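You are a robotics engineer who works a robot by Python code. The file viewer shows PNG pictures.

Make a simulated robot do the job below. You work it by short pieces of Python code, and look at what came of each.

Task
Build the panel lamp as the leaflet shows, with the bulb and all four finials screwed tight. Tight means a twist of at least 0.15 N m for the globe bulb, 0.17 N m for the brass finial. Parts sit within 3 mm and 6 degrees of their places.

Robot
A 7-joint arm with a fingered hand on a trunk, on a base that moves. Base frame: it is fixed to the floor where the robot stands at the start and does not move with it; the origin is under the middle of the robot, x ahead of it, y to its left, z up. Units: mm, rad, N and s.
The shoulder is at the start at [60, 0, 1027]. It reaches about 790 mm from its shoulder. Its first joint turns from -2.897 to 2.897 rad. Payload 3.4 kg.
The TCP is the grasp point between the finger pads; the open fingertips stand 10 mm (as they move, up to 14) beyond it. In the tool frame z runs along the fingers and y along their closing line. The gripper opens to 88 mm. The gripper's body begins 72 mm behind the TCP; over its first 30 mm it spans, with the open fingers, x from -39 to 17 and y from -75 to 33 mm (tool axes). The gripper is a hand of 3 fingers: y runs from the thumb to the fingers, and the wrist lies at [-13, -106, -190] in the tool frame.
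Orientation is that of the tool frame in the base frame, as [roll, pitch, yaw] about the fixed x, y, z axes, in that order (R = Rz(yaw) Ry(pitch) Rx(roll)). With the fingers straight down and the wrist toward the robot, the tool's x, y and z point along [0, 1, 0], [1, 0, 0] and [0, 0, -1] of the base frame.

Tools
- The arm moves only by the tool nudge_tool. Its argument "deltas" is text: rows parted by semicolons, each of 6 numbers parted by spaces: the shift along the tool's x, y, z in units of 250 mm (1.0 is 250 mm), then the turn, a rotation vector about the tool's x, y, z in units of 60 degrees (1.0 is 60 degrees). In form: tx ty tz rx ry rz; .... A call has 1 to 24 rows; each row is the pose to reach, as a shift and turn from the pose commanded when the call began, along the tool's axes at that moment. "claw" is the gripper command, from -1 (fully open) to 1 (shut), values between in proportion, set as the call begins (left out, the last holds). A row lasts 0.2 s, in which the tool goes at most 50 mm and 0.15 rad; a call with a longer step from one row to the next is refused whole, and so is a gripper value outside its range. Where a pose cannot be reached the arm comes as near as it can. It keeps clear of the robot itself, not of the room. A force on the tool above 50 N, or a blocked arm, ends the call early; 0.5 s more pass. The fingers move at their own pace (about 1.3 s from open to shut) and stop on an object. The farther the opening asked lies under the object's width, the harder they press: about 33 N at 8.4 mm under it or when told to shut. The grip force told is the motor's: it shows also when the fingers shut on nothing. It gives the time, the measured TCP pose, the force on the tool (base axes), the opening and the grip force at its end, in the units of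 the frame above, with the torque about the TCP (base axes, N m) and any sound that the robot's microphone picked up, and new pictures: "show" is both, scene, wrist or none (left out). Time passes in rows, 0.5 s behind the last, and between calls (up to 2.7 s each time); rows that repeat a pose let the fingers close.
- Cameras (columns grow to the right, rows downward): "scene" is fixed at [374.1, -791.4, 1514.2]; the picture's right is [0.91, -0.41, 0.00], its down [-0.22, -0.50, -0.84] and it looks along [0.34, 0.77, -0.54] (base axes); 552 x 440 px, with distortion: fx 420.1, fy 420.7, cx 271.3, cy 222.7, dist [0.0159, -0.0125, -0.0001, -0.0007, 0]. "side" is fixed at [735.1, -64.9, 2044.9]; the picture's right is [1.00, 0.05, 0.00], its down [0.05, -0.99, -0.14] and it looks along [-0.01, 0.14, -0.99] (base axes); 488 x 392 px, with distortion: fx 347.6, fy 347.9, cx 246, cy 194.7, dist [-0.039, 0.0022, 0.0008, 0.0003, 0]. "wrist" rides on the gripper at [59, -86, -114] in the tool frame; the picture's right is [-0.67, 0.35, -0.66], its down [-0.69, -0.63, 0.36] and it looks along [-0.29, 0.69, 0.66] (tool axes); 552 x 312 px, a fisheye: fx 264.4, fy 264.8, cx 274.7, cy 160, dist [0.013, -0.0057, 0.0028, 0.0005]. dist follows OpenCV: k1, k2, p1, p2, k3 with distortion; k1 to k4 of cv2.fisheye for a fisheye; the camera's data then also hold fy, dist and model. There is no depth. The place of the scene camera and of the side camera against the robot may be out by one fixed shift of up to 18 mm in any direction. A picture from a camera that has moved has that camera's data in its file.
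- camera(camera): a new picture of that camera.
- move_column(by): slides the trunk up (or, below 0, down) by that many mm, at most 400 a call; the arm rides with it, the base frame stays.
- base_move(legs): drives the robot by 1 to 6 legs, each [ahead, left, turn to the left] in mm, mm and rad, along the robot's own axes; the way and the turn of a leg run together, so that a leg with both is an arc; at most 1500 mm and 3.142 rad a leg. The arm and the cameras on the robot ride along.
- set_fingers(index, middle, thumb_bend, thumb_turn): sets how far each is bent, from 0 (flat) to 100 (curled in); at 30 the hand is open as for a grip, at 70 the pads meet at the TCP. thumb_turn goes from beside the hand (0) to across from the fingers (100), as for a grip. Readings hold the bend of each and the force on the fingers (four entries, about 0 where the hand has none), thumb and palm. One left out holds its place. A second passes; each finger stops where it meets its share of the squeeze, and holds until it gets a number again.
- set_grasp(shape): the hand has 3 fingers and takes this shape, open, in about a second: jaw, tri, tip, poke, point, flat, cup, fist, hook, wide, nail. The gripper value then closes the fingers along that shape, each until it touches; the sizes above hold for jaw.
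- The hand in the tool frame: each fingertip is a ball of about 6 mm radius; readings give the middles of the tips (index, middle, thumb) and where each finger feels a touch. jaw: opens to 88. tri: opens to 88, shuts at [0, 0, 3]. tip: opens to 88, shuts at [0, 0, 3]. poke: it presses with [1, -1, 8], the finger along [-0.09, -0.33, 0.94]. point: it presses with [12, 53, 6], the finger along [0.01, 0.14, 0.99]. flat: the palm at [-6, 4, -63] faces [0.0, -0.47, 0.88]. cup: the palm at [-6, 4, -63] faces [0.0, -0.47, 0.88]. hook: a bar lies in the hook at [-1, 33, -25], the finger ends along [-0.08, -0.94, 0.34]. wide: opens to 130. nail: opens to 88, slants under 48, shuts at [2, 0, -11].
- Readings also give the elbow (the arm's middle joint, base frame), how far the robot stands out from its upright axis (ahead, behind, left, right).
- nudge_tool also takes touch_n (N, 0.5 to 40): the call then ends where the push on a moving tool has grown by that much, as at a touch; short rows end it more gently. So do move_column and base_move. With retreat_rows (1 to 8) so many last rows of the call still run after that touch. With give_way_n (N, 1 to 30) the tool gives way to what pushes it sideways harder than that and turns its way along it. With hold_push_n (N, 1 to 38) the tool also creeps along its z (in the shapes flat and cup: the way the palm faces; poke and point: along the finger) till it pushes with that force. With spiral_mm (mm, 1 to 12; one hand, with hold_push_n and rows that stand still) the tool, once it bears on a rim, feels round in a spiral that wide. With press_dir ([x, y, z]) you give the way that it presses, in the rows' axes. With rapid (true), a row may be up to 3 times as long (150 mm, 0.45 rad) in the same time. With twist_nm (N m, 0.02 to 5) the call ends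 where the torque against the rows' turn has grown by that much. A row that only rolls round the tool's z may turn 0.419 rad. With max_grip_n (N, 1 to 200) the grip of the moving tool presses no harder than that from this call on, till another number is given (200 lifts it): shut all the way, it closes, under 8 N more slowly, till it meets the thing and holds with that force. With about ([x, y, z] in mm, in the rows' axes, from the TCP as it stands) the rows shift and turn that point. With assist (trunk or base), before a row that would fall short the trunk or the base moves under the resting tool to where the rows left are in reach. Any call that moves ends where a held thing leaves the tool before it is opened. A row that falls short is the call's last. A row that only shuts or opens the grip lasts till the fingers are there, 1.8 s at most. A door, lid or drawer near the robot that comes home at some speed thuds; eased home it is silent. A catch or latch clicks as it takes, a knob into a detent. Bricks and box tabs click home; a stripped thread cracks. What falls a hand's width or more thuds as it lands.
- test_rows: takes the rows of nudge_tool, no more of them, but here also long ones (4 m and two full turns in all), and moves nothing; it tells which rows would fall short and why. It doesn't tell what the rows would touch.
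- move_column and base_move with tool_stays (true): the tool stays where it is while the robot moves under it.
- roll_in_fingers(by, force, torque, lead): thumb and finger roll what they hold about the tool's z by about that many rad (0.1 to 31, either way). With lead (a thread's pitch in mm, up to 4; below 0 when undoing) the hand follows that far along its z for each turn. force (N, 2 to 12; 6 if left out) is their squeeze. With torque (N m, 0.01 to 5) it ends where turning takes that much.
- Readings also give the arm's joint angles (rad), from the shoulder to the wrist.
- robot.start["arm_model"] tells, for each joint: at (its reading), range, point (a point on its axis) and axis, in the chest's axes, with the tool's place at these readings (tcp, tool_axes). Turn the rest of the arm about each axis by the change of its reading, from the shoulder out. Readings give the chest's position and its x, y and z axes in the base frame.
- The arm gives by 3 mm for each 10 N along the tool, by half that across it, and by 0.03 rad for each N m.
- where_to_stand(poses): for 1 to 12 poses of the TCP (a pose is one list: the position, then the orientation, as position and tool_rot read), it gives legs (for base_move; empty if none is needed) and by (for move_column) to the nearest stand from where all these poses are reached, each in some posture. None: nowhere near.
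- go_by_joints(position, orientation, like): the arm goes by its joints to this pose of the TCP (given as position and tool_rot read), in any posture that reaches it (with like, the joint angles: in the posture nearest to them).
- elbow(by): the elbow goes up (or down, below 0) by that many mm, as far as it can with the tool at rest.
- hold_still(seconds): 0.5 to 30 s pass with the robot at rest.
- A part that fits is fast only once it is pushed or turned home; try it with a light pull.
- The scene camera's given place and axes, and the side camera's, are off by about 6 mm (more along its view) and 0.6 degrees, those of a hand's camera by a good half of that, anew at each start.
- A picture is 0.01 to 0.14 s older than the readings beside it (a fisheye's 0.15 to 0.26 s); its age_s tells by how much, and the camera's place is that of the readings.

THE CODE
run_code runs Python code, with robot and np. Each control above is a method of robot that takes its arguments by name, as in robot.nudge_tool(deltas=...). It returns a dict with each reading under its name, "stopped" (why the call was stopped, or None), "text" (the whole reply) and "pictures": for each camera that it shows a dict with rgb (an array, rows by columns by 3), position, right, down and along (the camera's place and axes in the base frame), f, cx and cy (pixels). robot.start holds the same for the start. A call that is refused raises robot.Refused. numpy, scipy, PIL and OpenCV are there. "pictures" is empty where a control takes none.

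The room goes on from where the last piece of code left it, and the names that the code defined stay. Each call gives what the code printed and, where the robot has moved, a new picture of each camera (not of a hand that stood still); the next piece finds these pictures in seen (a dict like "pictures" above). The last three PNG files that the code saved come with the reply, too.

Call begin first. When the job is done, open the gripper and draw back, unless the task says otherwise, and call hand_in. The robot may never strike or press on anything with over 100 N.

Request:
begin()

```text
The code runs in /workdir/runs/start0.
clock: 0.0
position: [308.4, -138.7, 1153.8]
tool_rot: [3.139, 0.0, 1.572]
force: [0.3, -0.4, -0.5]
moment: [-0.03, 0.0, -0.01]
grip_width: 87.5
gripper_force: 0.0
shape: jaw
bend: [30.0, 30.0, 30.0, 97.0]
finger forces: [0.0, 0.0, 0.0, 0.0, 0.0, 0.0]
fingertips: [[5.0, 49.4, 2.1], [-8.9, 49.4, 2.8], [-0.1, -49.8, 1.6]]
joint angles: [0.422, -0.525, -0.241, 1.95, 0.281, 1.192, -0.7]
elbow: [-36.6, 31.2, 1269.6]
trunk travel left (down, up): [-500.0, 90.0]
robot x, y, heading: [-0.2, -0.2, 0.004]
stands out: [372.0, 245.0, 237.0, 237.0]
chest position: [-0.8, 0.3, 1026.8]
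chest axes: [[1.0, 0.0, 0.0009], [0.0, 1.0, -0.0004], [-0.0009, 0.0004, 1.0]]
at 0 s; pictures: scene, wrist, side
```

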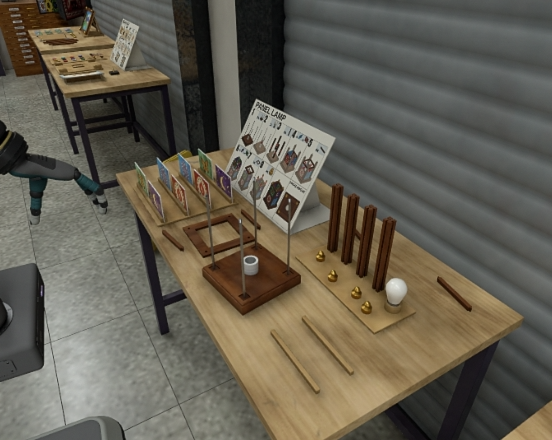

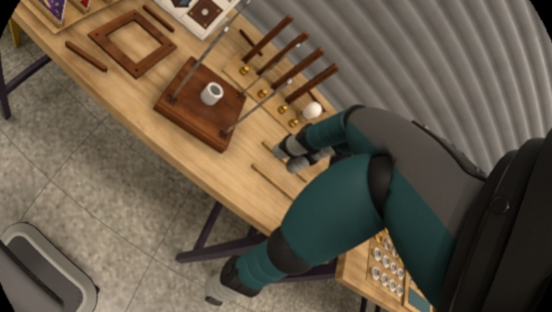

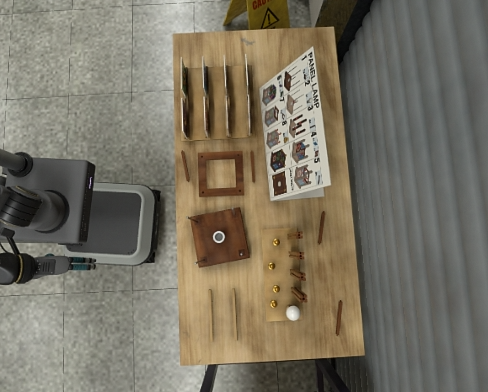

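```python
import numpy as np, cv2, json, os
from PIL import Image
st=robot.start
print(st.keys())
for k,v in st.items():
    if k!='pictures': print(k, v)
for k,p in st['pictures'].items():
    print(k,{a:(b if a!='rgb' else b.shape) for a,b in p.items()})
def save(img,name,scale=1,crop=None):
    if crop is not None:
        x0,y0,x1,y1=crop; img=img[y0:y1,x0:x1]
    if scale!=1: img=cv2.resize(img,None,fx=scale,fy=scale,interpolation=cv2.INTER_CUBIC)
    Image.fromarray(img).save(name)
save(st['pictures']['scene']['rgb'],'a.png',4,(110,80,400,330))
save(st['pictures']['side']['rgb'],'b.png',4,(160,20,380,370))
save(st['pictures']['scene']['rgb'],'c.png',8,(215,90,345,240))
```

```text
dict_keys(['stopped', 'text', 'clock', 'position', 'tool_rot', 'force', 'moment', 'grip_width', 'gripper_force', 'shape', 'bend', 'finger forces', 'fingertips', 'joint angles', 'elbow', 'trunk travel left (down, up)', 'robot x, y, heading', 'stands out', 'chest position', 'chest axes', 'pictures', 'arm_model'])
stopped None
text clock: 0.0
position: [308.4, -138.7, 1153.8]
tool_rot: [3.139, 0.0, 1.572]
force: [0.3, -0.4, -0.5]
moment: [-0.03, 0.0, -0.01]
grip_width: 87.5
gripper_force: 0.0
shape: jaw
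bend: [30.0, 30.0, 30.0, 97.0]
finger forces: [0.0, 0.0, 0.0, 0.0, 0.0, 0.0]
fingertips: [[5.0, 49.4, 2.1], [-8.9, 49.4, 2.8], [-0.1, -49.8, 1.6]]
joint angles: [0.422, -0.525, -0.241, 1.95, 0.281, 1.192, -0.7]
elbow: [-36.6, 31.2, 1269.6]
trunk travel left (down, up): [-500.0, 90.0]
robot x, y, heading: [-0.2, -0.2, 0.004]
stands out: [372.0, 245.0, 237.0, 237.0]
chest position: [-0.8, 0.3, 1026.8]
chest axes: [[1.0, 0.0, 0.0009], [0.0, 1.0, -0.0004], [-0.0009, 0.0004, 1.0]]
clock 0.0
position [308.4, -138.7, 1153.8]
tool_rot [3.139, 0.0, 1.572]
force [0.3, -0.4, -0.5]
moment [-0.03, 0.0, -0.01]
grip_width 87.5
gripper_force 0.0
shape jaw
bend [30.0, 30.0, 30.0, 97.0]
finger forces [0.0, 0.0, 0.0, 0.0, 0.0, 0.0]
fingertips [[5.0, 49.4, 2.1], [-8.9, 49.4, 2.8], [-0.1, -49.8, 1.6]]
joint angles [0.422, -0.525, -0.241, 1.95, 0.281, 1.192, -0.7]
elbow [-36.6, 31.2, 1269.6]
trunk travel left (down, up) [-500.0, 90.0]
robot x, y, heading [-0.2, -0.2, 0.004]
stands out [372.0, 245.0, 237.0, 237.0]
chest position [-0.8, 0.3, 1026.8]
chest axes [[1.0, 0.0, 0.0009], [0.0, 1.0, -0.0004], [-0.0009, 0.0004, 1.0]]
arm_model {'at': [0.42272, -0.52622, -0.2412, 1.95041, 0.28047, 1.19223, -0.69988], 'range': [[-2.86234, 2.86234], [-1.46608, 2.05949], [-2.56563, 2.56563], [0.03491, 2.56563], [-2.86234, 2.86234], [-2.00713, 2.00713], [-3.00197, 3.00197]], 'point': [[60.8, -0.4, -153.2], [60.9, -0.4, 0.3], [25.2, 15.6, 67.9], [-35.3, 33.9, 242.3], [37.2, -26.2, 289.1], [204.1, -152.7, 316.9], [246.2, -152.7, 260.9]], 'axis': [[-0.0009, 0.0004, -1.0], [0.4102, 0.912, 0.0], [-0.4573, 0.2057, 0.8652], [0.5868, 0.8008, 0.1198], [0.7901, -0.5986, 0.1317], [0.5148, 0.7647, 0.3875], [0.6011, 0.0002, -0.7991]], 'slides': [False, False, False, False, False, False, False], 'tcp': [309.8, -140.0, 127.0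], 'tool_axes': [[0.0, 1.0, 0.0003], [1.0, 0.0, -0.0008], [-0.0008, 0.0003, -1.0]]}
scene {'position': array([ 374.1, -791.4, 1514.2]), 'right': array([ 0.9123, -0.4096,  0.    ]), 'down': array([-0.2223, -0.4951, -0.8399]), 'along': array([ 0.344 ,  0.7663, -0.5427]), 'f': 420.1, 'cx': 271.3, 'cy': 222.7, 'fy': 420.7, 'dist': array([ 0.0159, -0.0125, -0.0001, -0.0007,  0.    ]), 'model': 'radial', 'age_s': 0.122, 'rgb': (440, 552, 3)}
wrist {'position': array([ 221.4,  -80.2, 1266.9]), 'right': array([ 0.3476, -0.6703,  0.6556]), 'down': array([-0.6295, -0.6851, -0.3666]), 'along': array([ 0.6949, -0.2853, -0.6601]), 'f': 264.4, 'cx': 274.7, 'cy': 160.0, 'fy': 264.8, 'dist': array([ 0.013 , -0.0057,  0.0028,  0.0005]), 'model': 'fisheye', 'age_s': 0.236, 'rgb': (312, 552, 3)}
side {'position': array([ 735.1,  -64.9, 2044.9]), 'right': array([0.9985, 0.0543, 0.    ]), 'down': array([ 0.0538, -0.9889, -0.1386]), 'along': array([-0.0075,  0.1384, -0.9904]), 'f': 347.6, 'cx': 246.0, 'cy': 194.7, 'fy': 347.9, 'dist': array([-0.039 ,  0.0022,  0.0008,  0.0003,  0.    ]), 'model': 'radial', 'age_s': 0.111, 'rgb': (392, 488, 3)}
at 0 s; pictures: a.png, b.png, c.png
```

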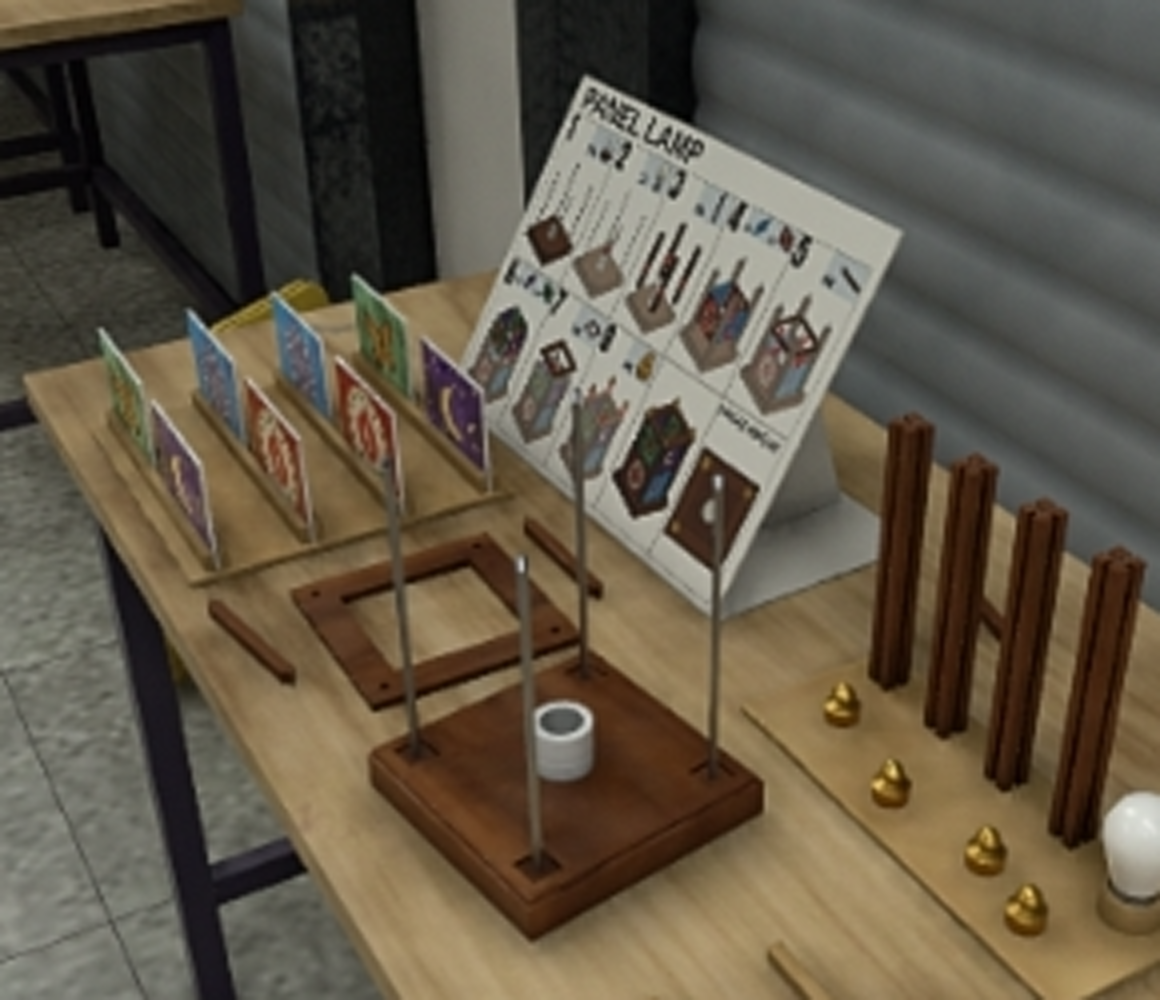

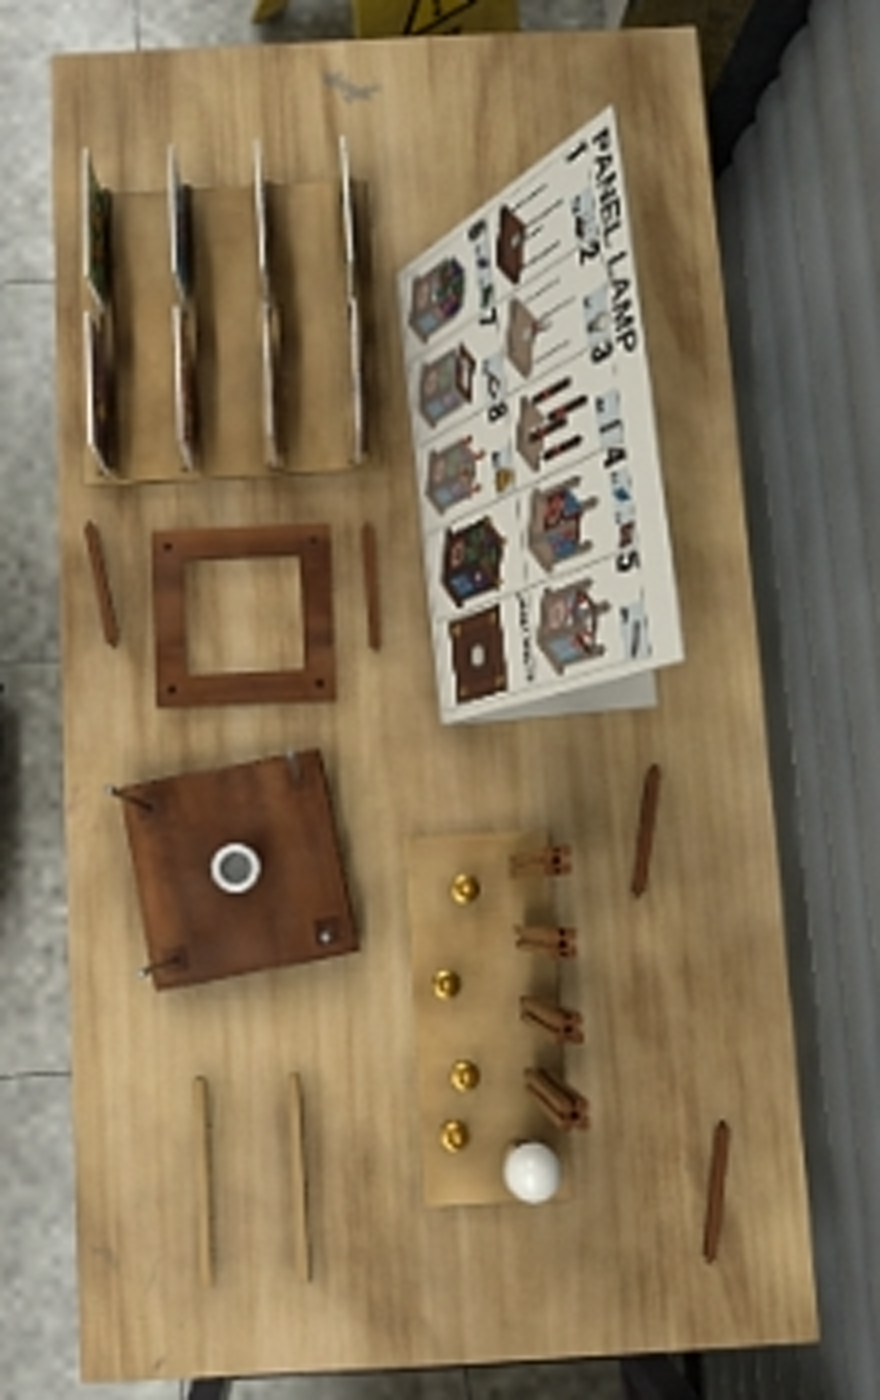

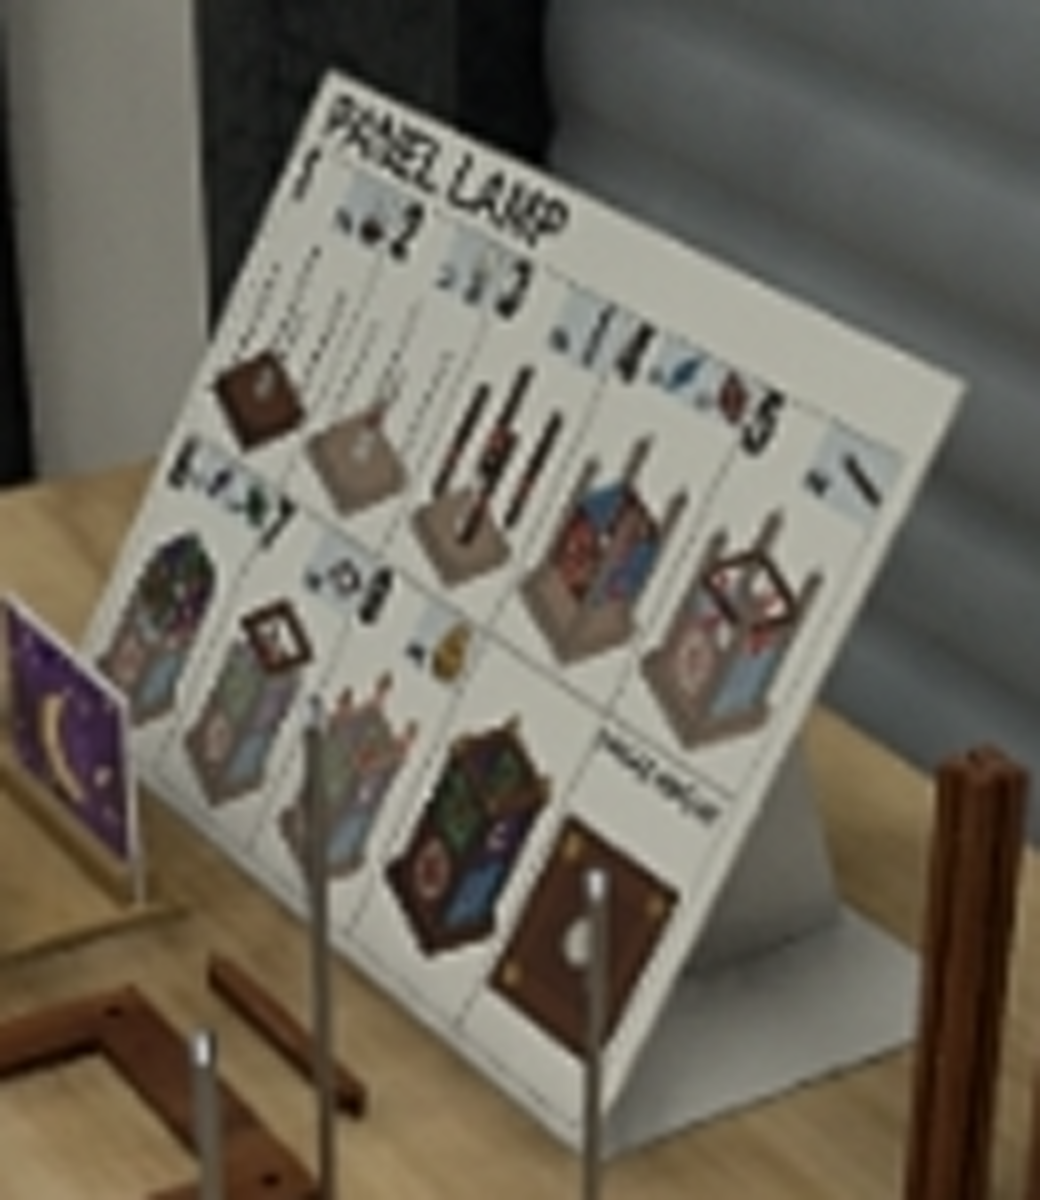

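```python
from scipy.spatial.transform import Rotation as Rot
from scipy.optimize import least_squares
np.set_printoptions(precision=2,suppress=True,linewidth=150)
def camR(p):
    R=np.array([p['right'],p['down'],p['along']],float)
    u,s,vt=np.linalg.svd(R); return u@vt
def Kof(p): return np.array([[p['f'],0,p['cx']],[0,p['fy'],p['cy']],[0,0,1.]])
def proj(p,X):
    X=np.atleast_2d(np.array(X,float)); Xc=(X-p['position'])@camR(p).T
    if p['model']=='fisheye':
        r=np.hypot(Xc[:,0],Xc[:,1]); th=np.arctan2(r,Xc[:,2]); k=p['dist']
        td=th*(1+k[0]*th**2+k[1]*th**4+k[2]*th**6+k[3]*th**8)
        s=td/np.maximum(r,1e-9)
        return np.c_[p['f']*Xc[:,0]*s+p['cx'],p['fy']*Xc[:,1]*s+p['cy']]
    x=Xc[:,0]/Xc[:,2]; y=Xc[:,1]/Xc[:,2]; k1,k2,p1,p2,k3=p['dist']; r2=x*x+y*y
    d=1+k1*r2+k2*r2**2+k3*r2**3
    return np.c_[p['f']*(x*d+2*p1*x*y+p2*(r2+2*x*x))+p['cx'],p['fy']*(y*d+p1*(r2+2*y*y)+2*p2*x*y)+p['cy']]
def ray(p,uv):
    uv=np.array(uv,float).reshape(-1,1,2)
    if p['model']=='fisheye':
        x=(uv[:,0,0]-p['cx'])/p['f']; y=(uv[:,0,1]-p['cy'])/p['fy']; td=np.hypot(x,y); th=td.copy(); k=p['dist']
        for i in range(20): th=td/(1+k[0]*th**2+k[1]*th**4+k[2]*th**6+k[3]*th**8)
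        s=np.sin(th)/np.maximum(td,1e-9); d=np.c_[x*s,y*s,np.cos(th)]
    else:
        n=cv2.undistortPoints(uv,Kof(p),np.array(p['dist'])).reshape(-1,2); d=np.c_[n,np.ones(len(n))]
    d=d@camR(p); return d/np.linalg.norm(d,axis=1,keepdims=True)
def onz(p,uv,z):
    d=ray(p,uv); t=(z-p['position'][2])/d[:,2]; return p['position']+d*t[:,None]
def tri(obs):
    A=np.zeros((3,3)); b=np.zeros(3)
    for p,uv in obs:
        d=ray(p,uv)[0]; M=np.eye(3)-np.outer(d,d); A+=M; b+=M@p['position']
    X=np.linalg.solve(A,b)
    return X,[ (proj(p,X)[0]-uv).round(1).tolist() for p,uv in obs]
S0=st['pictures']['scene']; T0=st['pictures']['side']
def a2(u,v): return ((u+.5)/4-.5+110,(v+.5)/4-.5+80)
def b2(u,v): return ((u+.5)/4-.5+160,(v+.5)/4-.5+20)
pts={'socket top':(a2(564,718),b2(235,867)),
'rod near-left top':(a2(389,468),b2(110,791)),
'rod near-right top':(a2(521,561),b2(144,973)),
'rod far-right top':(a2(719,480),b2(324,936)),
'rod far-left top':(a2(579,395),b2(291,755)),
'base c nr':(a2(532,903),b2(157,990)),
'base c fr':(a2(764,781),b2(359,948)),
'base c nl':(a2(371,750),b2(119,785)),
'frame nr':(a2(375,703),b2(159,706)),
'frame nl':(a2(292,592),b2(153,532)),
'frame fl':(a2(486,532),b2(330,524)),
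'table nl':(a2(24,375),b2(53,56)),
'table fr':((522,321),b2(818,1340)),
'leaf tl':(a2(585,75),b2(611,106)),
'leaf tr':(a2(902,233),b2(683,659)),
'leaf br':(a2(712,617),b2(443,723)),
'post1 top':(a2(912,421),b2(558,858)),
'post4 top':(a2(1119,556),b2(573,1111)),
'fin1':(a2(842,703),b2(465,888)),
'fin4':(a2(1026,910),b2(454,1136)),
'bulb':((396,289),b2(531,1172)),
'moon far top r':(a2(484,386),b2(358,452)),
}
for k,(a,b) in pts.items(): print(k,*tri([(S0,a),(T0,b)]))
```

```text
socket top [648.24 -49.25 901.99] [[-2.1, -0.1], [1.3, 0.7]]
rod near-left top [ 569.51   -3.1  1065.92] [[-2.0, -0.3], [1.4, 0.6]]
rod near-right top [ 601.49 -126.95 1069.23] [[-1.4, -0.1], [0.9, 0.4]]
rod far-right top [ 724.91  -95.42 1069.67] [[-1.7, -0.0], [1.1, 0.6]]
rod far-left top [ 694.94   28.97 1069.01] [[-1.6, -0.1], [1.2, 0.6]]
base c nr [ 587.15 -153.57  868.89] [[-2.2, -0.1], [1.3, 0.6]]
base c fr [ 752.37 -110.13  864.28] [[-1.7, -0.0], [1.0, 0.6]]
base c nl [544.04  14.57 865.79] [[-2.7, -0.3], [1.8, 0.8]]
frame nr [568.06  87.5  843.31] [[-1.8, -0.2], [1.2, 0.5]]
frame nl [551.33 243.19 841.28] [[-1.7, -0.2], [1.3, 0.6]]
frame fl [707.02 258.46 844.21] [[-1.2, -0.1], [0.9, 0.5]]
table nl [419.81 704.15 835.1 ] [[-1.5, -0.4], [1.3, 0.6]]
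table fr [1150.57 -413.41  828.42] [[0.4, -0.0], [-0.2, -0.2]]
leaf tl [ 902.33  518.88 1098.26] [[-0.9, -0.1], [0.9, 0.5]]
leaf tr [ 961.78  108.2  1096.46] [[-0.8, 0.0], [0.7, 0.4]]
leaf br [814.95  86.23 842.74] [[-1.2, -0.0], [0.9, 0.5]]
post1 top [ 888.54  -31.58 1038.9 ] [[-1.0, 0.0], [0.7, 0.5]]
post4 top [ 905.54 -208.49 1039.89] [[-1.4, 0.1], [0.8, 0.7]]
fin1 [838.69 -55.18 857.39] [[-1.3, -0.0], [0.8, 0.5]]
fin4 [ 838.08 -259.45  857.34] [[-1.3, 0.0], [0.7, 0.5]]
bulb [ 896.53 -276.76  902.67] [[-1.3, 0.0], [0.7, 0.6]]
moon far top r [726.6  293.46 947.54] [[-0.3, -0.0], [0.2, 0.1]]
at 0 s; pictures: none, as the robot has not moved
```

```python
import time
last=dict(st)
LOG=[]
def upd(r):
    global last
    if 'position' in r: last=r
    return r
def P(): return np.array(last['position'],float)
def RR(): return Rot.from_euler('xyz',last['tool_rot']).as_matrix()
def rpy(R): return Rot.from_matrix(R).as_euler('xyz').tolist()
RDOWN=np.array([[0,1,0],[1,0,0],[0,0,-1.]]).T
def Rz(deg): return Rot.from_euler('z',deg,degrees=True).as_matrix()
def Rx(deg): return Rot.from_euler('x',deg,degrees=True).as_matrix()
def Ry(deg): return Rot.from_euler('y',deg,degrees=True).as_matrix()
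def fmt(rows): return '; '.join(' '.join('%.6f'%v for v in r) for r in rows)
def rowfor(p0,R0,p,R):
    return list(R0.T@(np.array(p)-p0)/250)+list(Rot.from_matrix(R0.T@R).as_rotvec()/(np.pi/3))
def brief(r):
    return 't=%.0f pos %s F %s M %s w %s gf %s stop=%s'%(r['clock'],r['position'],r['force'],r['moment'],r['grip_width'],r['gripper_force'],r['stopped'])
def test(p,R):
    r=robot.test_rows(deltas=fmt([rowfor(P(),RR(),p,R)])); return r['text']
w=st['pictures']['wrist']
CAMP=RR().T@(w['position']-P()); CAMR=camR(w)@RR()
print(CAMP,CAMR)
print(test([600,250,1180],RDOWN))
print(test([700,250,1180],RDOWN))
print(test([648,-49,950],RDOWN))
print(test([725,-95,1280],RDOWN))
print(test([896,-277,905],RDOWN))
print(robot.where_to_stand(poses=[[896,-277,905]+rpy(RDOWN),[648,-49,950]+rpy(RDOWN),[725,-95,1280]+rpy(RDOWN)])['text'])
```

```text
[  58.6   -86.64 -113.32] [[-0.67  0.35 -0.65]
 [-0.68 -0.63  0.36]
 [-0.29  0.69  0.66]]
would fall short: row 1 (row 1: the arm is stretched; short by 35.0 mm and 0.0 rad; the last pose is in reach with the trunk moved by 50.0 mm; with assist the robot looks for a place from which the rows are in reach)
fingertips at the last pose, as now bent (base frame): [[650.0, 254.0, 1177.0], [651.0, 240.0, 1176.0], [551.0, 249.0, 1178.0]]
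would fall short: row 1 (row 1: the arm is stretched; short by 129.0 mm and 0.0 rad; no clear posture reaches the last pose from here; it does with the base 200.0 mm ahead and 0.0 to the left; with assist the robot looks for a place from which the rows are in reach)
fingertips at the last pose, as now bent (base frame): [[750.0, 254.0, 1177.0], [751.0, 240.0, 1176.0], [651.0, 249.0, 1178.0]]
every row is in reach
fingertips at the last pose, as now bent (base frame): [[697.0, -45.0, 947.0], [698.0, -59.0, 946.0], [598.0, -50.0, 948.0]]
would fall short: row 1 (row 1: the arm is stretched; short by 167.0 mm and 0.0 rad; no clear posture reaches the last pose from here; it does with the base 300.0 mm ahead and 0.0 to the left; with assist the robot looks for a place from which the rows are in reach)
fingertips at the last pose, as now bent (base frame): [[775.0, -91.0, 1277.0], [776.0, -105.0, 1276.0], [676.0, -96.0, 1278.0]]
would fall short: row 1 (row 1: the arm is stretched; short by 258.0 mm and 0.0 rad; no clear posture reaches the last pose from here; it does with the base 300.0 mm ahead and 0.0 to the left; with assist the robot looks for a place from which the rows are in reach)
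fingertips at the last pose, as now bent (base frame): [[945.0, -274.0, 902.0], [946.0, -288.0, 901.0], [846.0, -278.0, 903.0]]
legs: [[300.0, -225.0, 0.0]]
by: 0.0
at 0 s; pictures: scene, wrist, side
```

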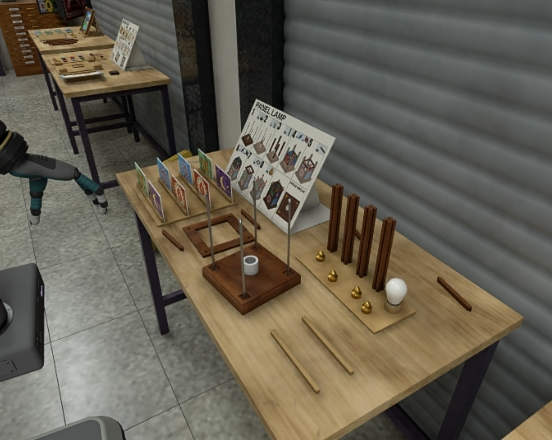

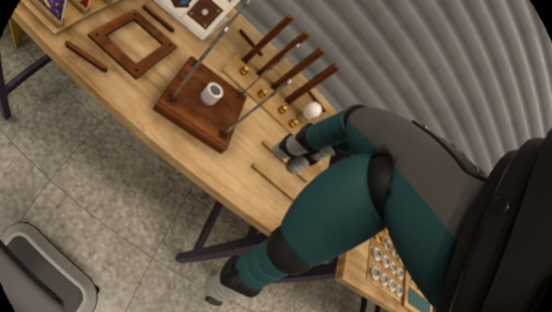

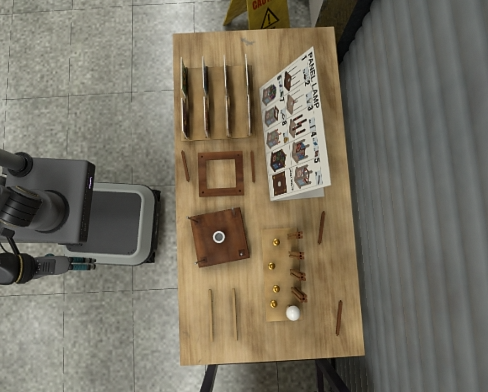

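```python
save(S0['rgb'],'a.png',4,(0,230,200,440))
save(T0['rgb'],'b.png',5,(0,130,200,300))
print(onz(T0,[[173,34],[180,365],[364,355],[334,27]],835))
print(onz(T0,[[160,190],[158,262],[90,185]],0),onz(T0,[[154,190],[152,262],[90,185]],250))
print(onz(T0,[[95,165],[88,243]],870))
print(robot.nudge_tool.__doc__)
```

```text
[[ 415.16  704.93  835.  ]
 [ 537.95 -477.19  835.  ]
 [1148.55 -413.33  835.  ]
 [1026.3   767.98  835.  ]]
[[ 205.61  221.34    0.  ]
 [ 230.82 -200.3    -0.  ]
 [-220.46  229.01    0.  ]] [[ 238.79  184.65  250.  ]
 [ 261.77 -185.53  250.  ]
 [-103.64  193.08  250.  ]]
[[195.31 175.11 870.  ]
 [202.18 -93.82 870.  ]]
None
at 0 s; pictures: a.png, b.png
```

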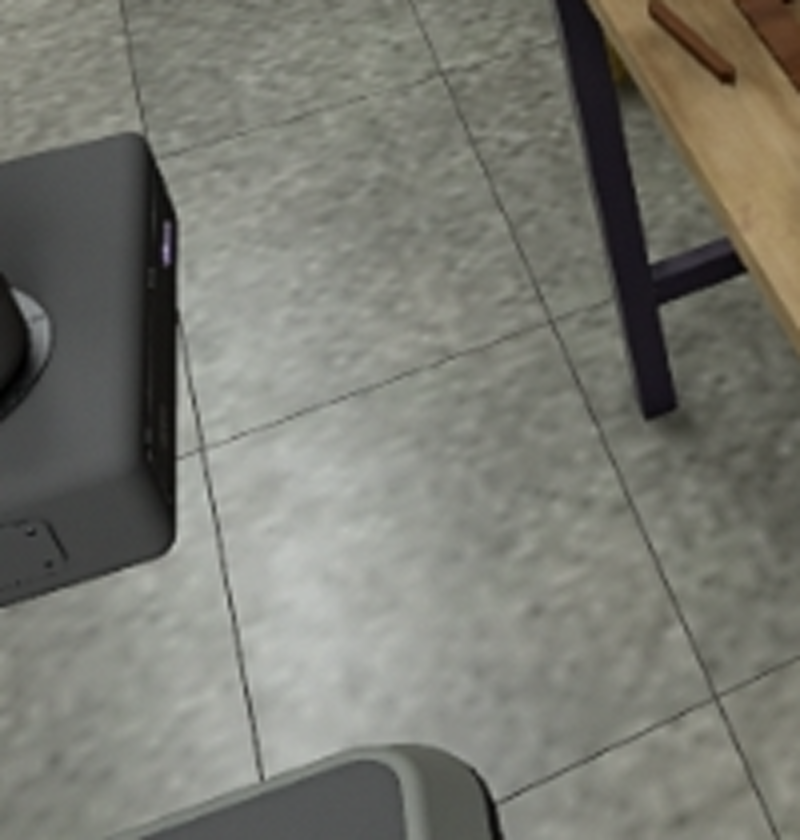

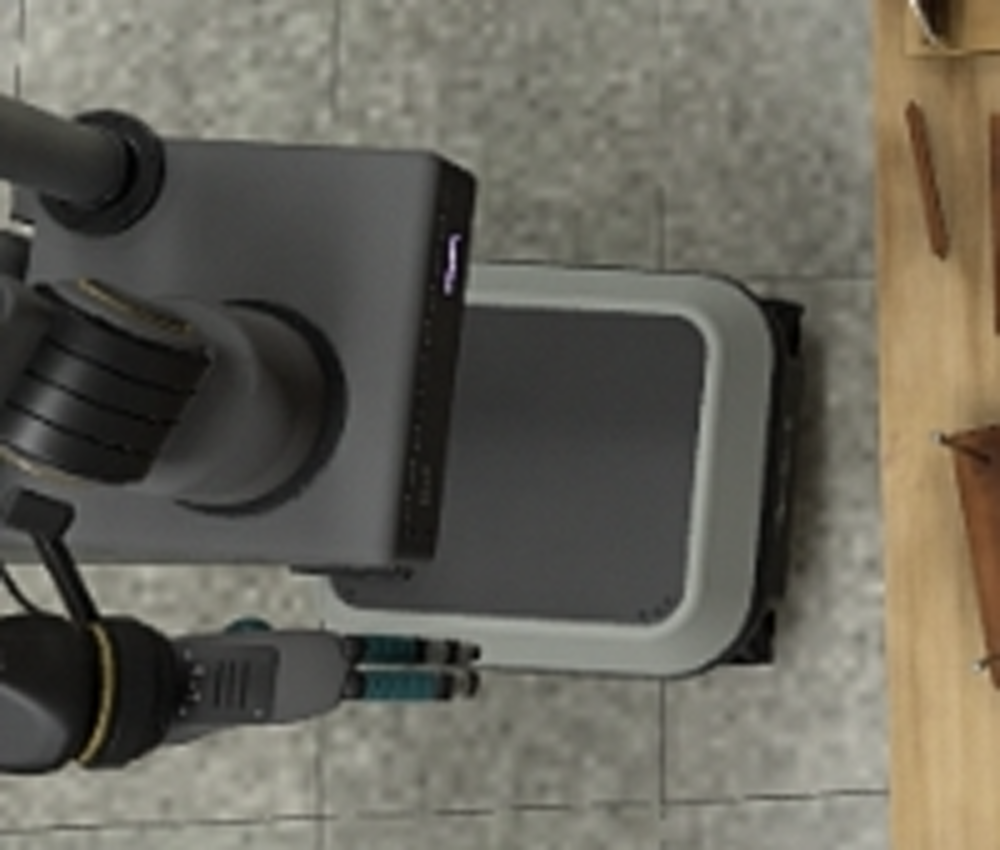

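```python
print(tri([(S0,(34,263)),(T0,(87,160.6))]))
print(tri([(S0,(36,350)),(T0,(78,243))]))
print(tri([(S0,(43.5,367)),(T0,(87,241.5))]))
print(tri([(S0,(44,283)),(T0,(95,165))]))
for k in ['scene','side']:
    p=st['pictures'][k]
    tips=P()+np.array(st['fingertips'])@RR().T
    print(k,proj(p,tips))
save(S0['rgb'],'a.png',8,(0,130,130,240))
save(T0['rgb'],'b.png',10,(20,230,120,300))
```

```text
(array([173.63, 186.99, 875.18]), [[-2.5, -0.5], [1.7, 0.4]])
(array([176.4 , -97.31, 866.34]), [[-5.4, -0.5], [2.9, 0.6]])
(array([177.04, -91.33, 808.27]), [[-3.6, -0.3], [1.9, 0.4]])
(array([176.85, 185.22, 811.95]), [[-3.3, -0.5], [2.1, 0.6]])
scene [[ 98.94 211.97]
 [ 99.88 216.41]
 [ 31.77 227.04]]
side [[ 96.65 262.13]
 [ 96.19 267.66]
 [ 58.43 261.81]]
at 0 s; pictures: a.png, b.png
```

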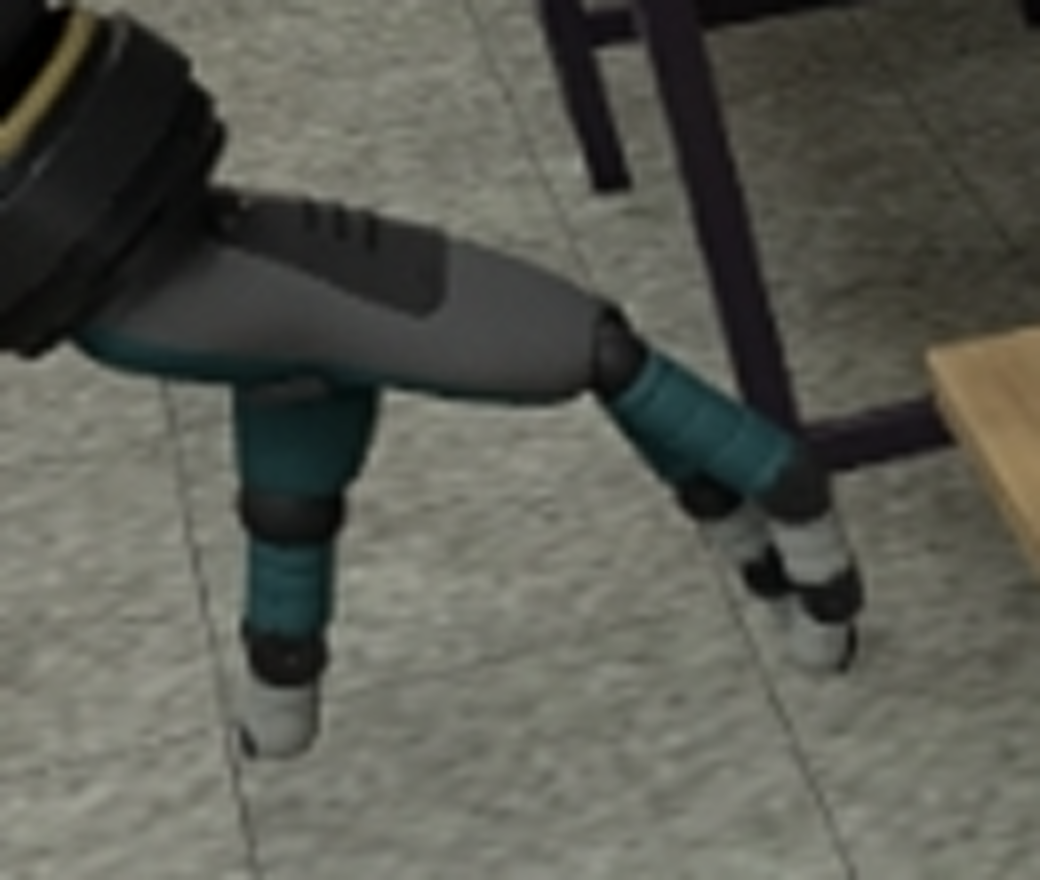

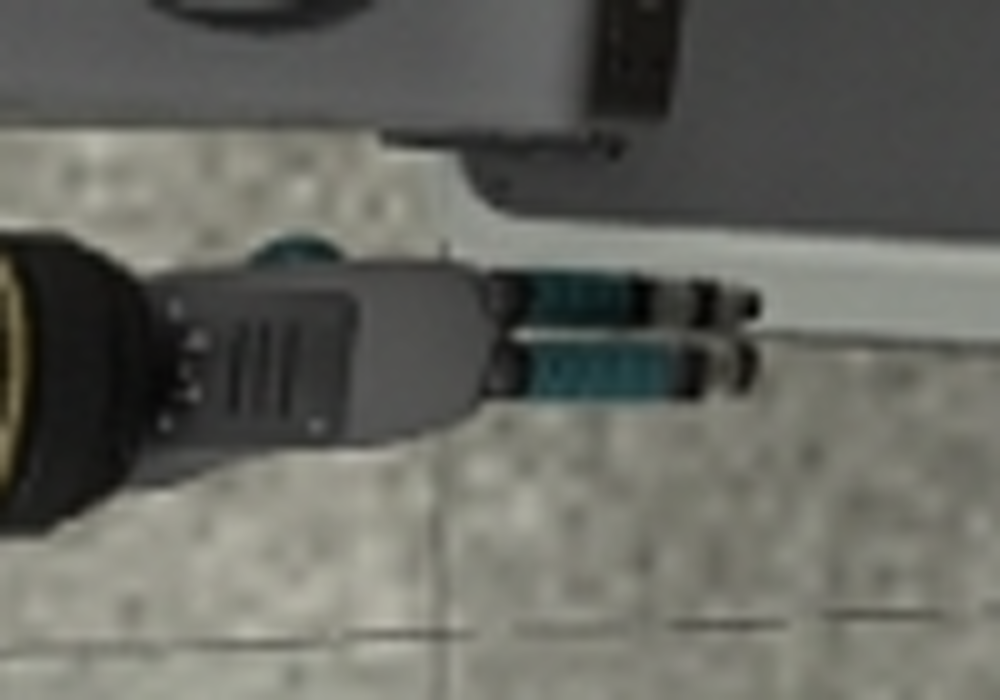

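```python
r=upd(robot.move_column(by=80)); print(brief(r))
r=upd(robot.base_move(legs=[[230,150,0.1]])); print(r['text'])
```

```text
t=2 pos [308.1, -138.8, 1232.2] F [-0.6, -0.1, 0.4] M [-0.01, 0.0, -0.01] w 87.6 gf 0.1 stop=None
clock: 3.7
position: [541.3, 54.1, 1234.0]
tool_rot: [3.14, 0.003, 1.669]
force: [-0.8, 0.4, -0.5]
moment: [-0.01, 0.03, -0.01]
grip_width: 87.6
gripper_force: 0.1
shape: jaw
bend: [30.0, 30.0, 30.0, 97.0]
finger forces: [0.0, 0.1, 0.0, 0.0, 0.1, 0.0]
fingertips: [[5.0, 49.4, 2.1], [-8.9, 49.4, 2.8], [-0.1, -49.8, 1.6]]
joint angles: [0.424, -0.527, -0.241, 1.953, 0.281, 1.19, -0.702]
elbow: [182.4, 193.1, 1350.3]
trunk travel left (down, up): [-580.0, 10.0]
robot x, y, heading: [218.4, 160.3, 0.094]
stands out: [371.0, 268.0, 281.0, 279.0]
chest position: [220.2, 162.3, 1106.5]
chest axes: [[0.9951, 0.0984, 0.0012], [-0.0984, 0.9952, -0.0003], [-0.0012, 0.0002, 1.0]]
at 4 s; pictures: scene, wrist, side
```

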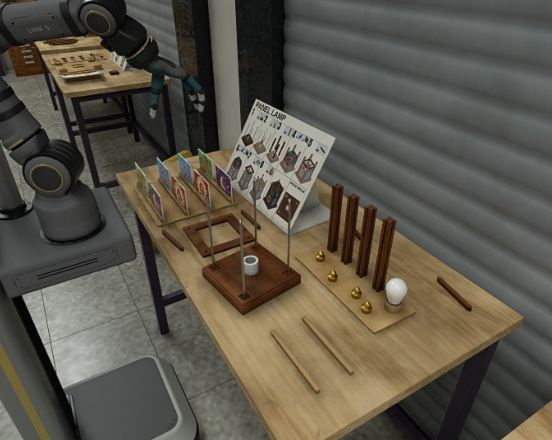

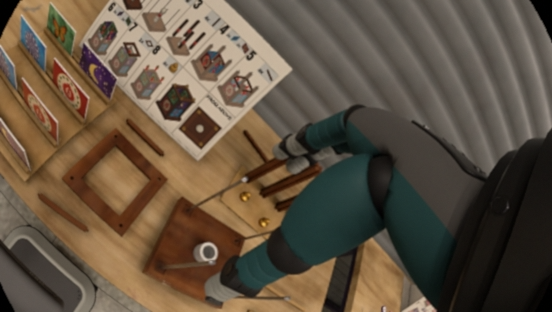

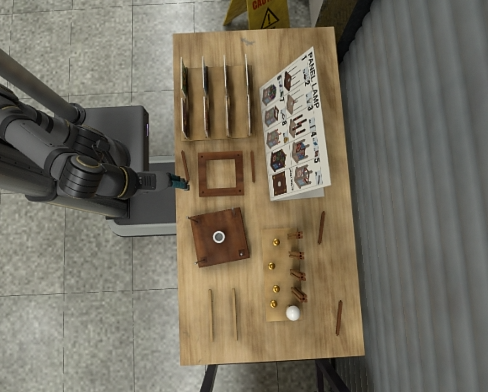

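```python
from scipy.spatial.transform import Slerp
def path_rows(p0,R0,wps,step=35,astep=0.12):
    rows=[];pa,Ra=p0,R0
    for p,R in wps:
        p=np.array(p,float)
        rv=Rot.from_matrix(Ra.T@R).as_rotvec()
        n=int(max(1,np.ceil(np.linalg.norm(p-pa)/step),np.ceil(np.linalg.norm(rv)/astep)))
        for i in range(1,n+1):
            rows.append((pa+(p-pa)*i/n,Ra@Rot.from_rotvec(rv*i/n).as_matrix()))
        pa,Ra=p,R
    return rows
def goto(p,R=None,step=35,astep=0.12,via=(),check=True,quiet=False,**kw):
    if R is None: R=RR()
    rows=path_rows(P(),RR(),list(via)+[(p,R)],step,astep)
    if check:
        p0,R0=P(),RR()
        idx=np.unique(np.linspace(0,len(rows)-1,min(len(rows),20)).round().astype(int))
        t=robot.test_rows(deltas=fmt([rowfor(p0,R0,*rows[i]) for i in idx]))['text']
        if not t.startswith('every row'):
            print('NOT MOVED:',t); raise RuntimeError('reach')
    while rows:
        ch,rows=rows[:20],rows[20:]
        p0,R0=P(),RR()
        r=upd(robot.nudge_tool(deltas=fmt([rowfor(p0,R0,*x) for x in ch]),**kw))
        if r['stopped']: break
    if not quiet or r['stopped']:
        print(brief(r),'err',(P()-p).round(1),'%.3f'%np.linalg.norm(Rot.from_matrix(RR().T@R).as_rotvec()))
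    for k in r:
        if 'sound' in k or 'hear' in k: print(k,r[k])
    return r
PICS={}
def snap(name,cams=('wrist',)):
    out={}
    for c in cams:
        r=robot.camera(camera=c); p=r['pictures'][c]; p['tcp']=P(); p['R']=RR(); p['tips']=np.array(last['fingertips'])
        PICS[name+'_'+c]=p; out[c]=p
    return out[cams[0]] if len(cams)==1 else out
def virt(p,target,fov_mm=None,size=(1000,800),f=None,up=(0,0,1)):
    # pinhole view from the same place toward a target
    a=np.array(target,float)-p['position']; d=np.linalg.norm(a); a/=d
    rt=np.cross(a,up); rt/=np.linalg.norm(rt); dn=np.cross(a,rt)
    if f is None: f=size[0]*d/fov_mm
    u,v=np.meshgrid(np.arange(size[0])-size[0]/2,np.arange(size[1])-size[1]/2)
    X=p['position']+100*(a+u.reshape(-1,1)/f*rt+v.reshape(-1,1)/f*dn)
    m=proj(p,X).astype(np.float32).reshape(size[1],size[0],2)
    img=cv2.remap(p['rgb'],m[...,0],m[...,1],cv2.INTER_CUBIC)
    return dict(rgb=img,position=p['position'],right=rt,down=dn,along=a,f=f,fy=f,cx=size[0]/2,cy=size[1]/2,dist=np.zeros(5),model='radial')
def ortho(p,o,ex,ey,xr,yr,s):
    # resample on a plane: origin o, right ex, down ey, s px per mm
    u,v=np.meshgrid(np.arange(xr[0],xr[1],1/s),np.arange(yr[0],yr[1],1/s))
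    X=np.array(o,float)+u.reshape(-1,1)*np.array(ex,float)+v.reshape(-1,1)*np.array(ey,float)
    m=proj(p,X).astype(np.float32).reshape(u.shape+(2,))
    return cv2.remap(p['rgb'],m[...,0],m[...,1],cv2.INTER_CUBIC)
R1=Rz(35)@Ry(-25)@RDOWN
print(R1@CAMP, CAMR@R1.T)
r=goto([720,300,1150],R1)
print(r['text'])
w=snap('leaf1')
LO=np.array([902,519,1098.]);LX=np.array([0.144,-0.99,0]);LY=-np.array([0.5,0.075,0.863])
save(ortho(w,LO,LX,LY,(-20,440),(-20,320),3),'a.png')
```

```text
[-137.16  -24.5    66.09] [[ 0.42 -0.53  0.74]
 [ 0.05 -0.8  -0.6 ]
 [ 0.91  0.29 -0.31]]
t=6 pos [718.4, 299.6, 1149.2] F [0.7, -0.1, 0.5] M [0.01, 0.02, 0.0] w 87.7 gf 0.2 stop=None err [-1.6 -0.4 -0.8] 0.001
clock: 6.4
position: [718.4, 299.6, 1149.2]
tool_rot: [2.705, 0.0, 2.181]
force: [0.7, -0.1, 0.5]
moment: [0.01, 0.02, 0.0]
grip_width: 87.7
gripper_force: 0.2
shape: jaw
bend: [30.0, 30.0, 30.0, 97.0]
finger forces: [0.1, 0.0, 0.0, 0.0, 0.1, 0.0]
fingertips: [[5.0, 49.4, 2.1], [-8.9, 49.4, 2.8], [-0.1, -49.8, 1.6]]
joint angles: [-0.225, -0.119, -0.244, 2.098, 1.265, 0.469, -1.524]
elbow: [283.4, 160.6, 1371.0]
joints allow a turn about the tool's z of: [0.349, -2.618]
trunk travel left (down, up): [-580.0, 10.0]
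robot x, y, heading: [218.2, 160.2, 0.094]
stands out: [565.0, 268.0, 281.0, 279.0]
chest position: [221.3, 162.4, 1107.4]
chest axes: [[0.9952, 0.0983, 0.0005], [-0.0983, 0.9952, -0.0005], [-0.0005, 0.0005, 1.0]]
at 6 s; pictures: scene, wrist, side, a.png
```

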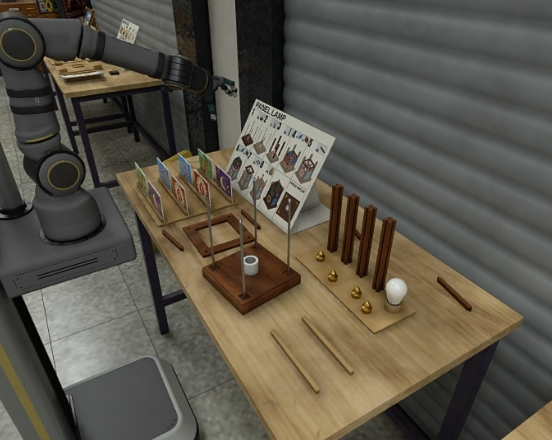

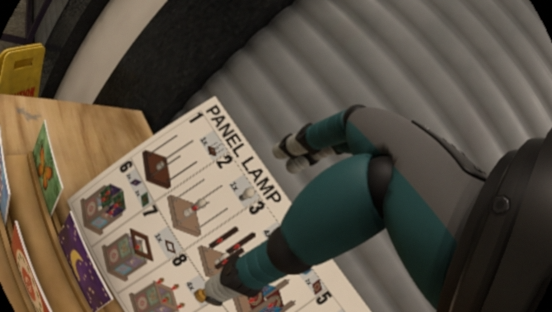

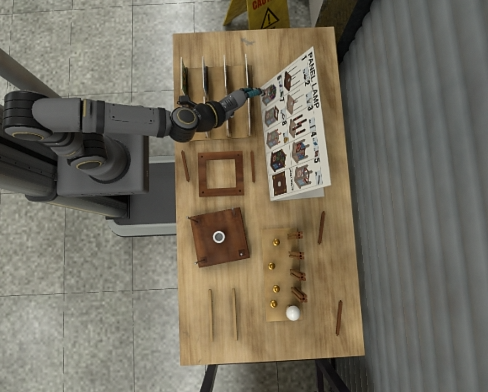

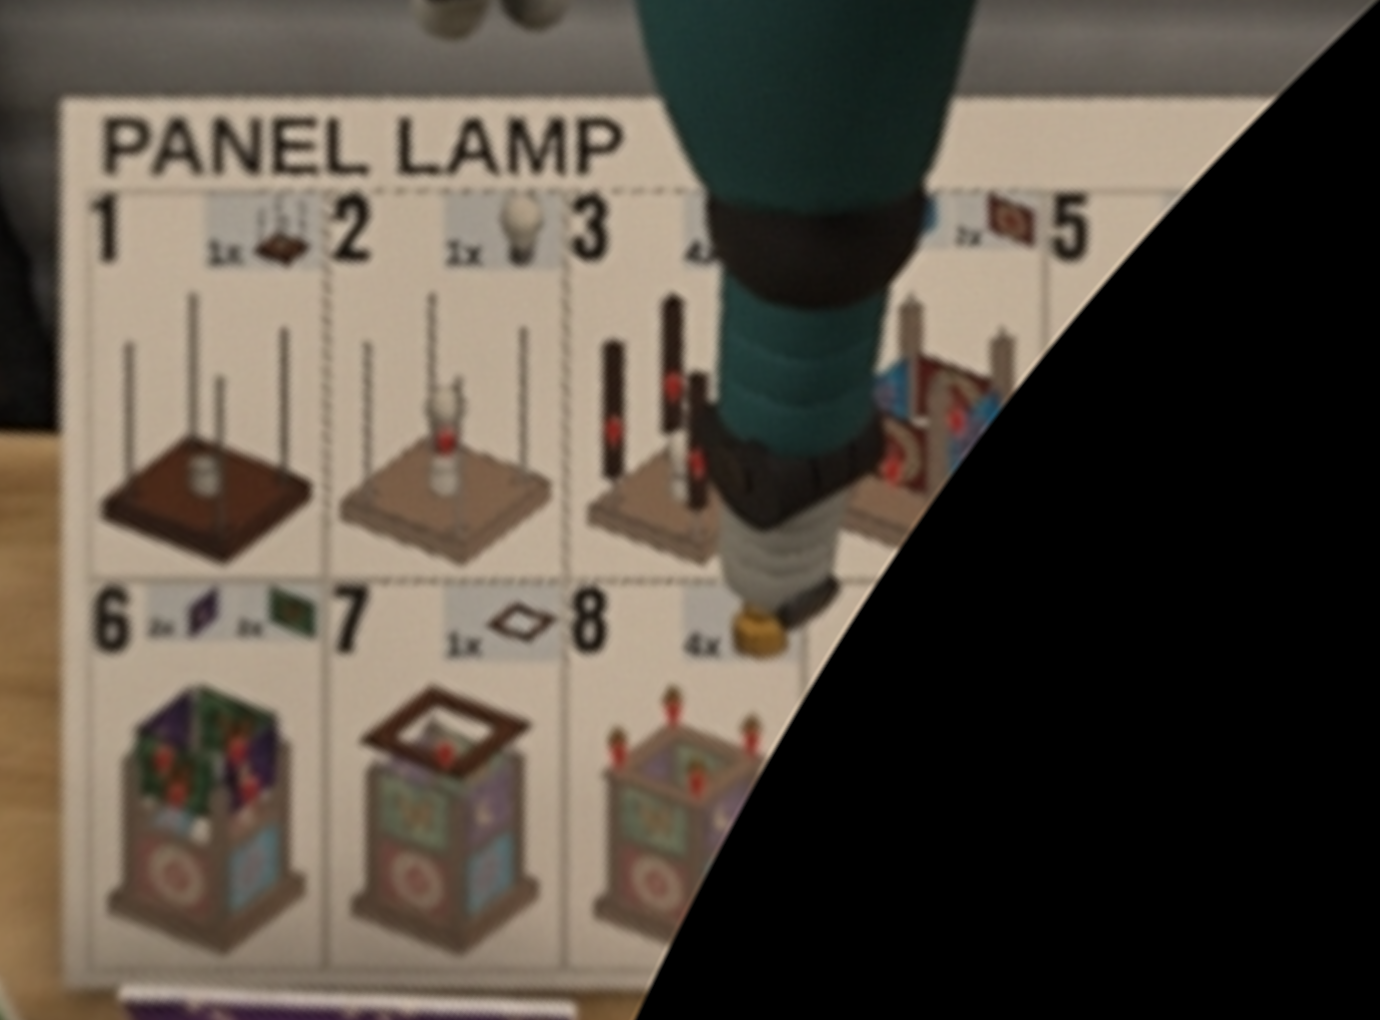

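```python
R1=Rz(5)@Ry(-20)@RDOWN
r=goto([770,140,1120],R1)
r=goto([790,140,1020],R1)
w=snap('leaf2')
save(ortho(w,LO,LX,LY,(140,440),(20,330),4),'a.png')
```

```text
t=8 pos [772.0, 141.1, 1120.8] F [-0.5, -1.0, 0.7] M [0.0, -0.02, -0.01] w 87.7 gf 0.0 stop=None err [2.  1.1 0.8] 0.007
t=9 pos [788.9, 140.7, 1019.7] F [-0.3, -0.1, 0.3] M [-0.02, 0.0, 0.02] w 87.7 gf 0.0 stop=None err [-1.1  0.7 -0.3] 0.003
at 9 s; pictures: scene, wrist, side, a.png
```

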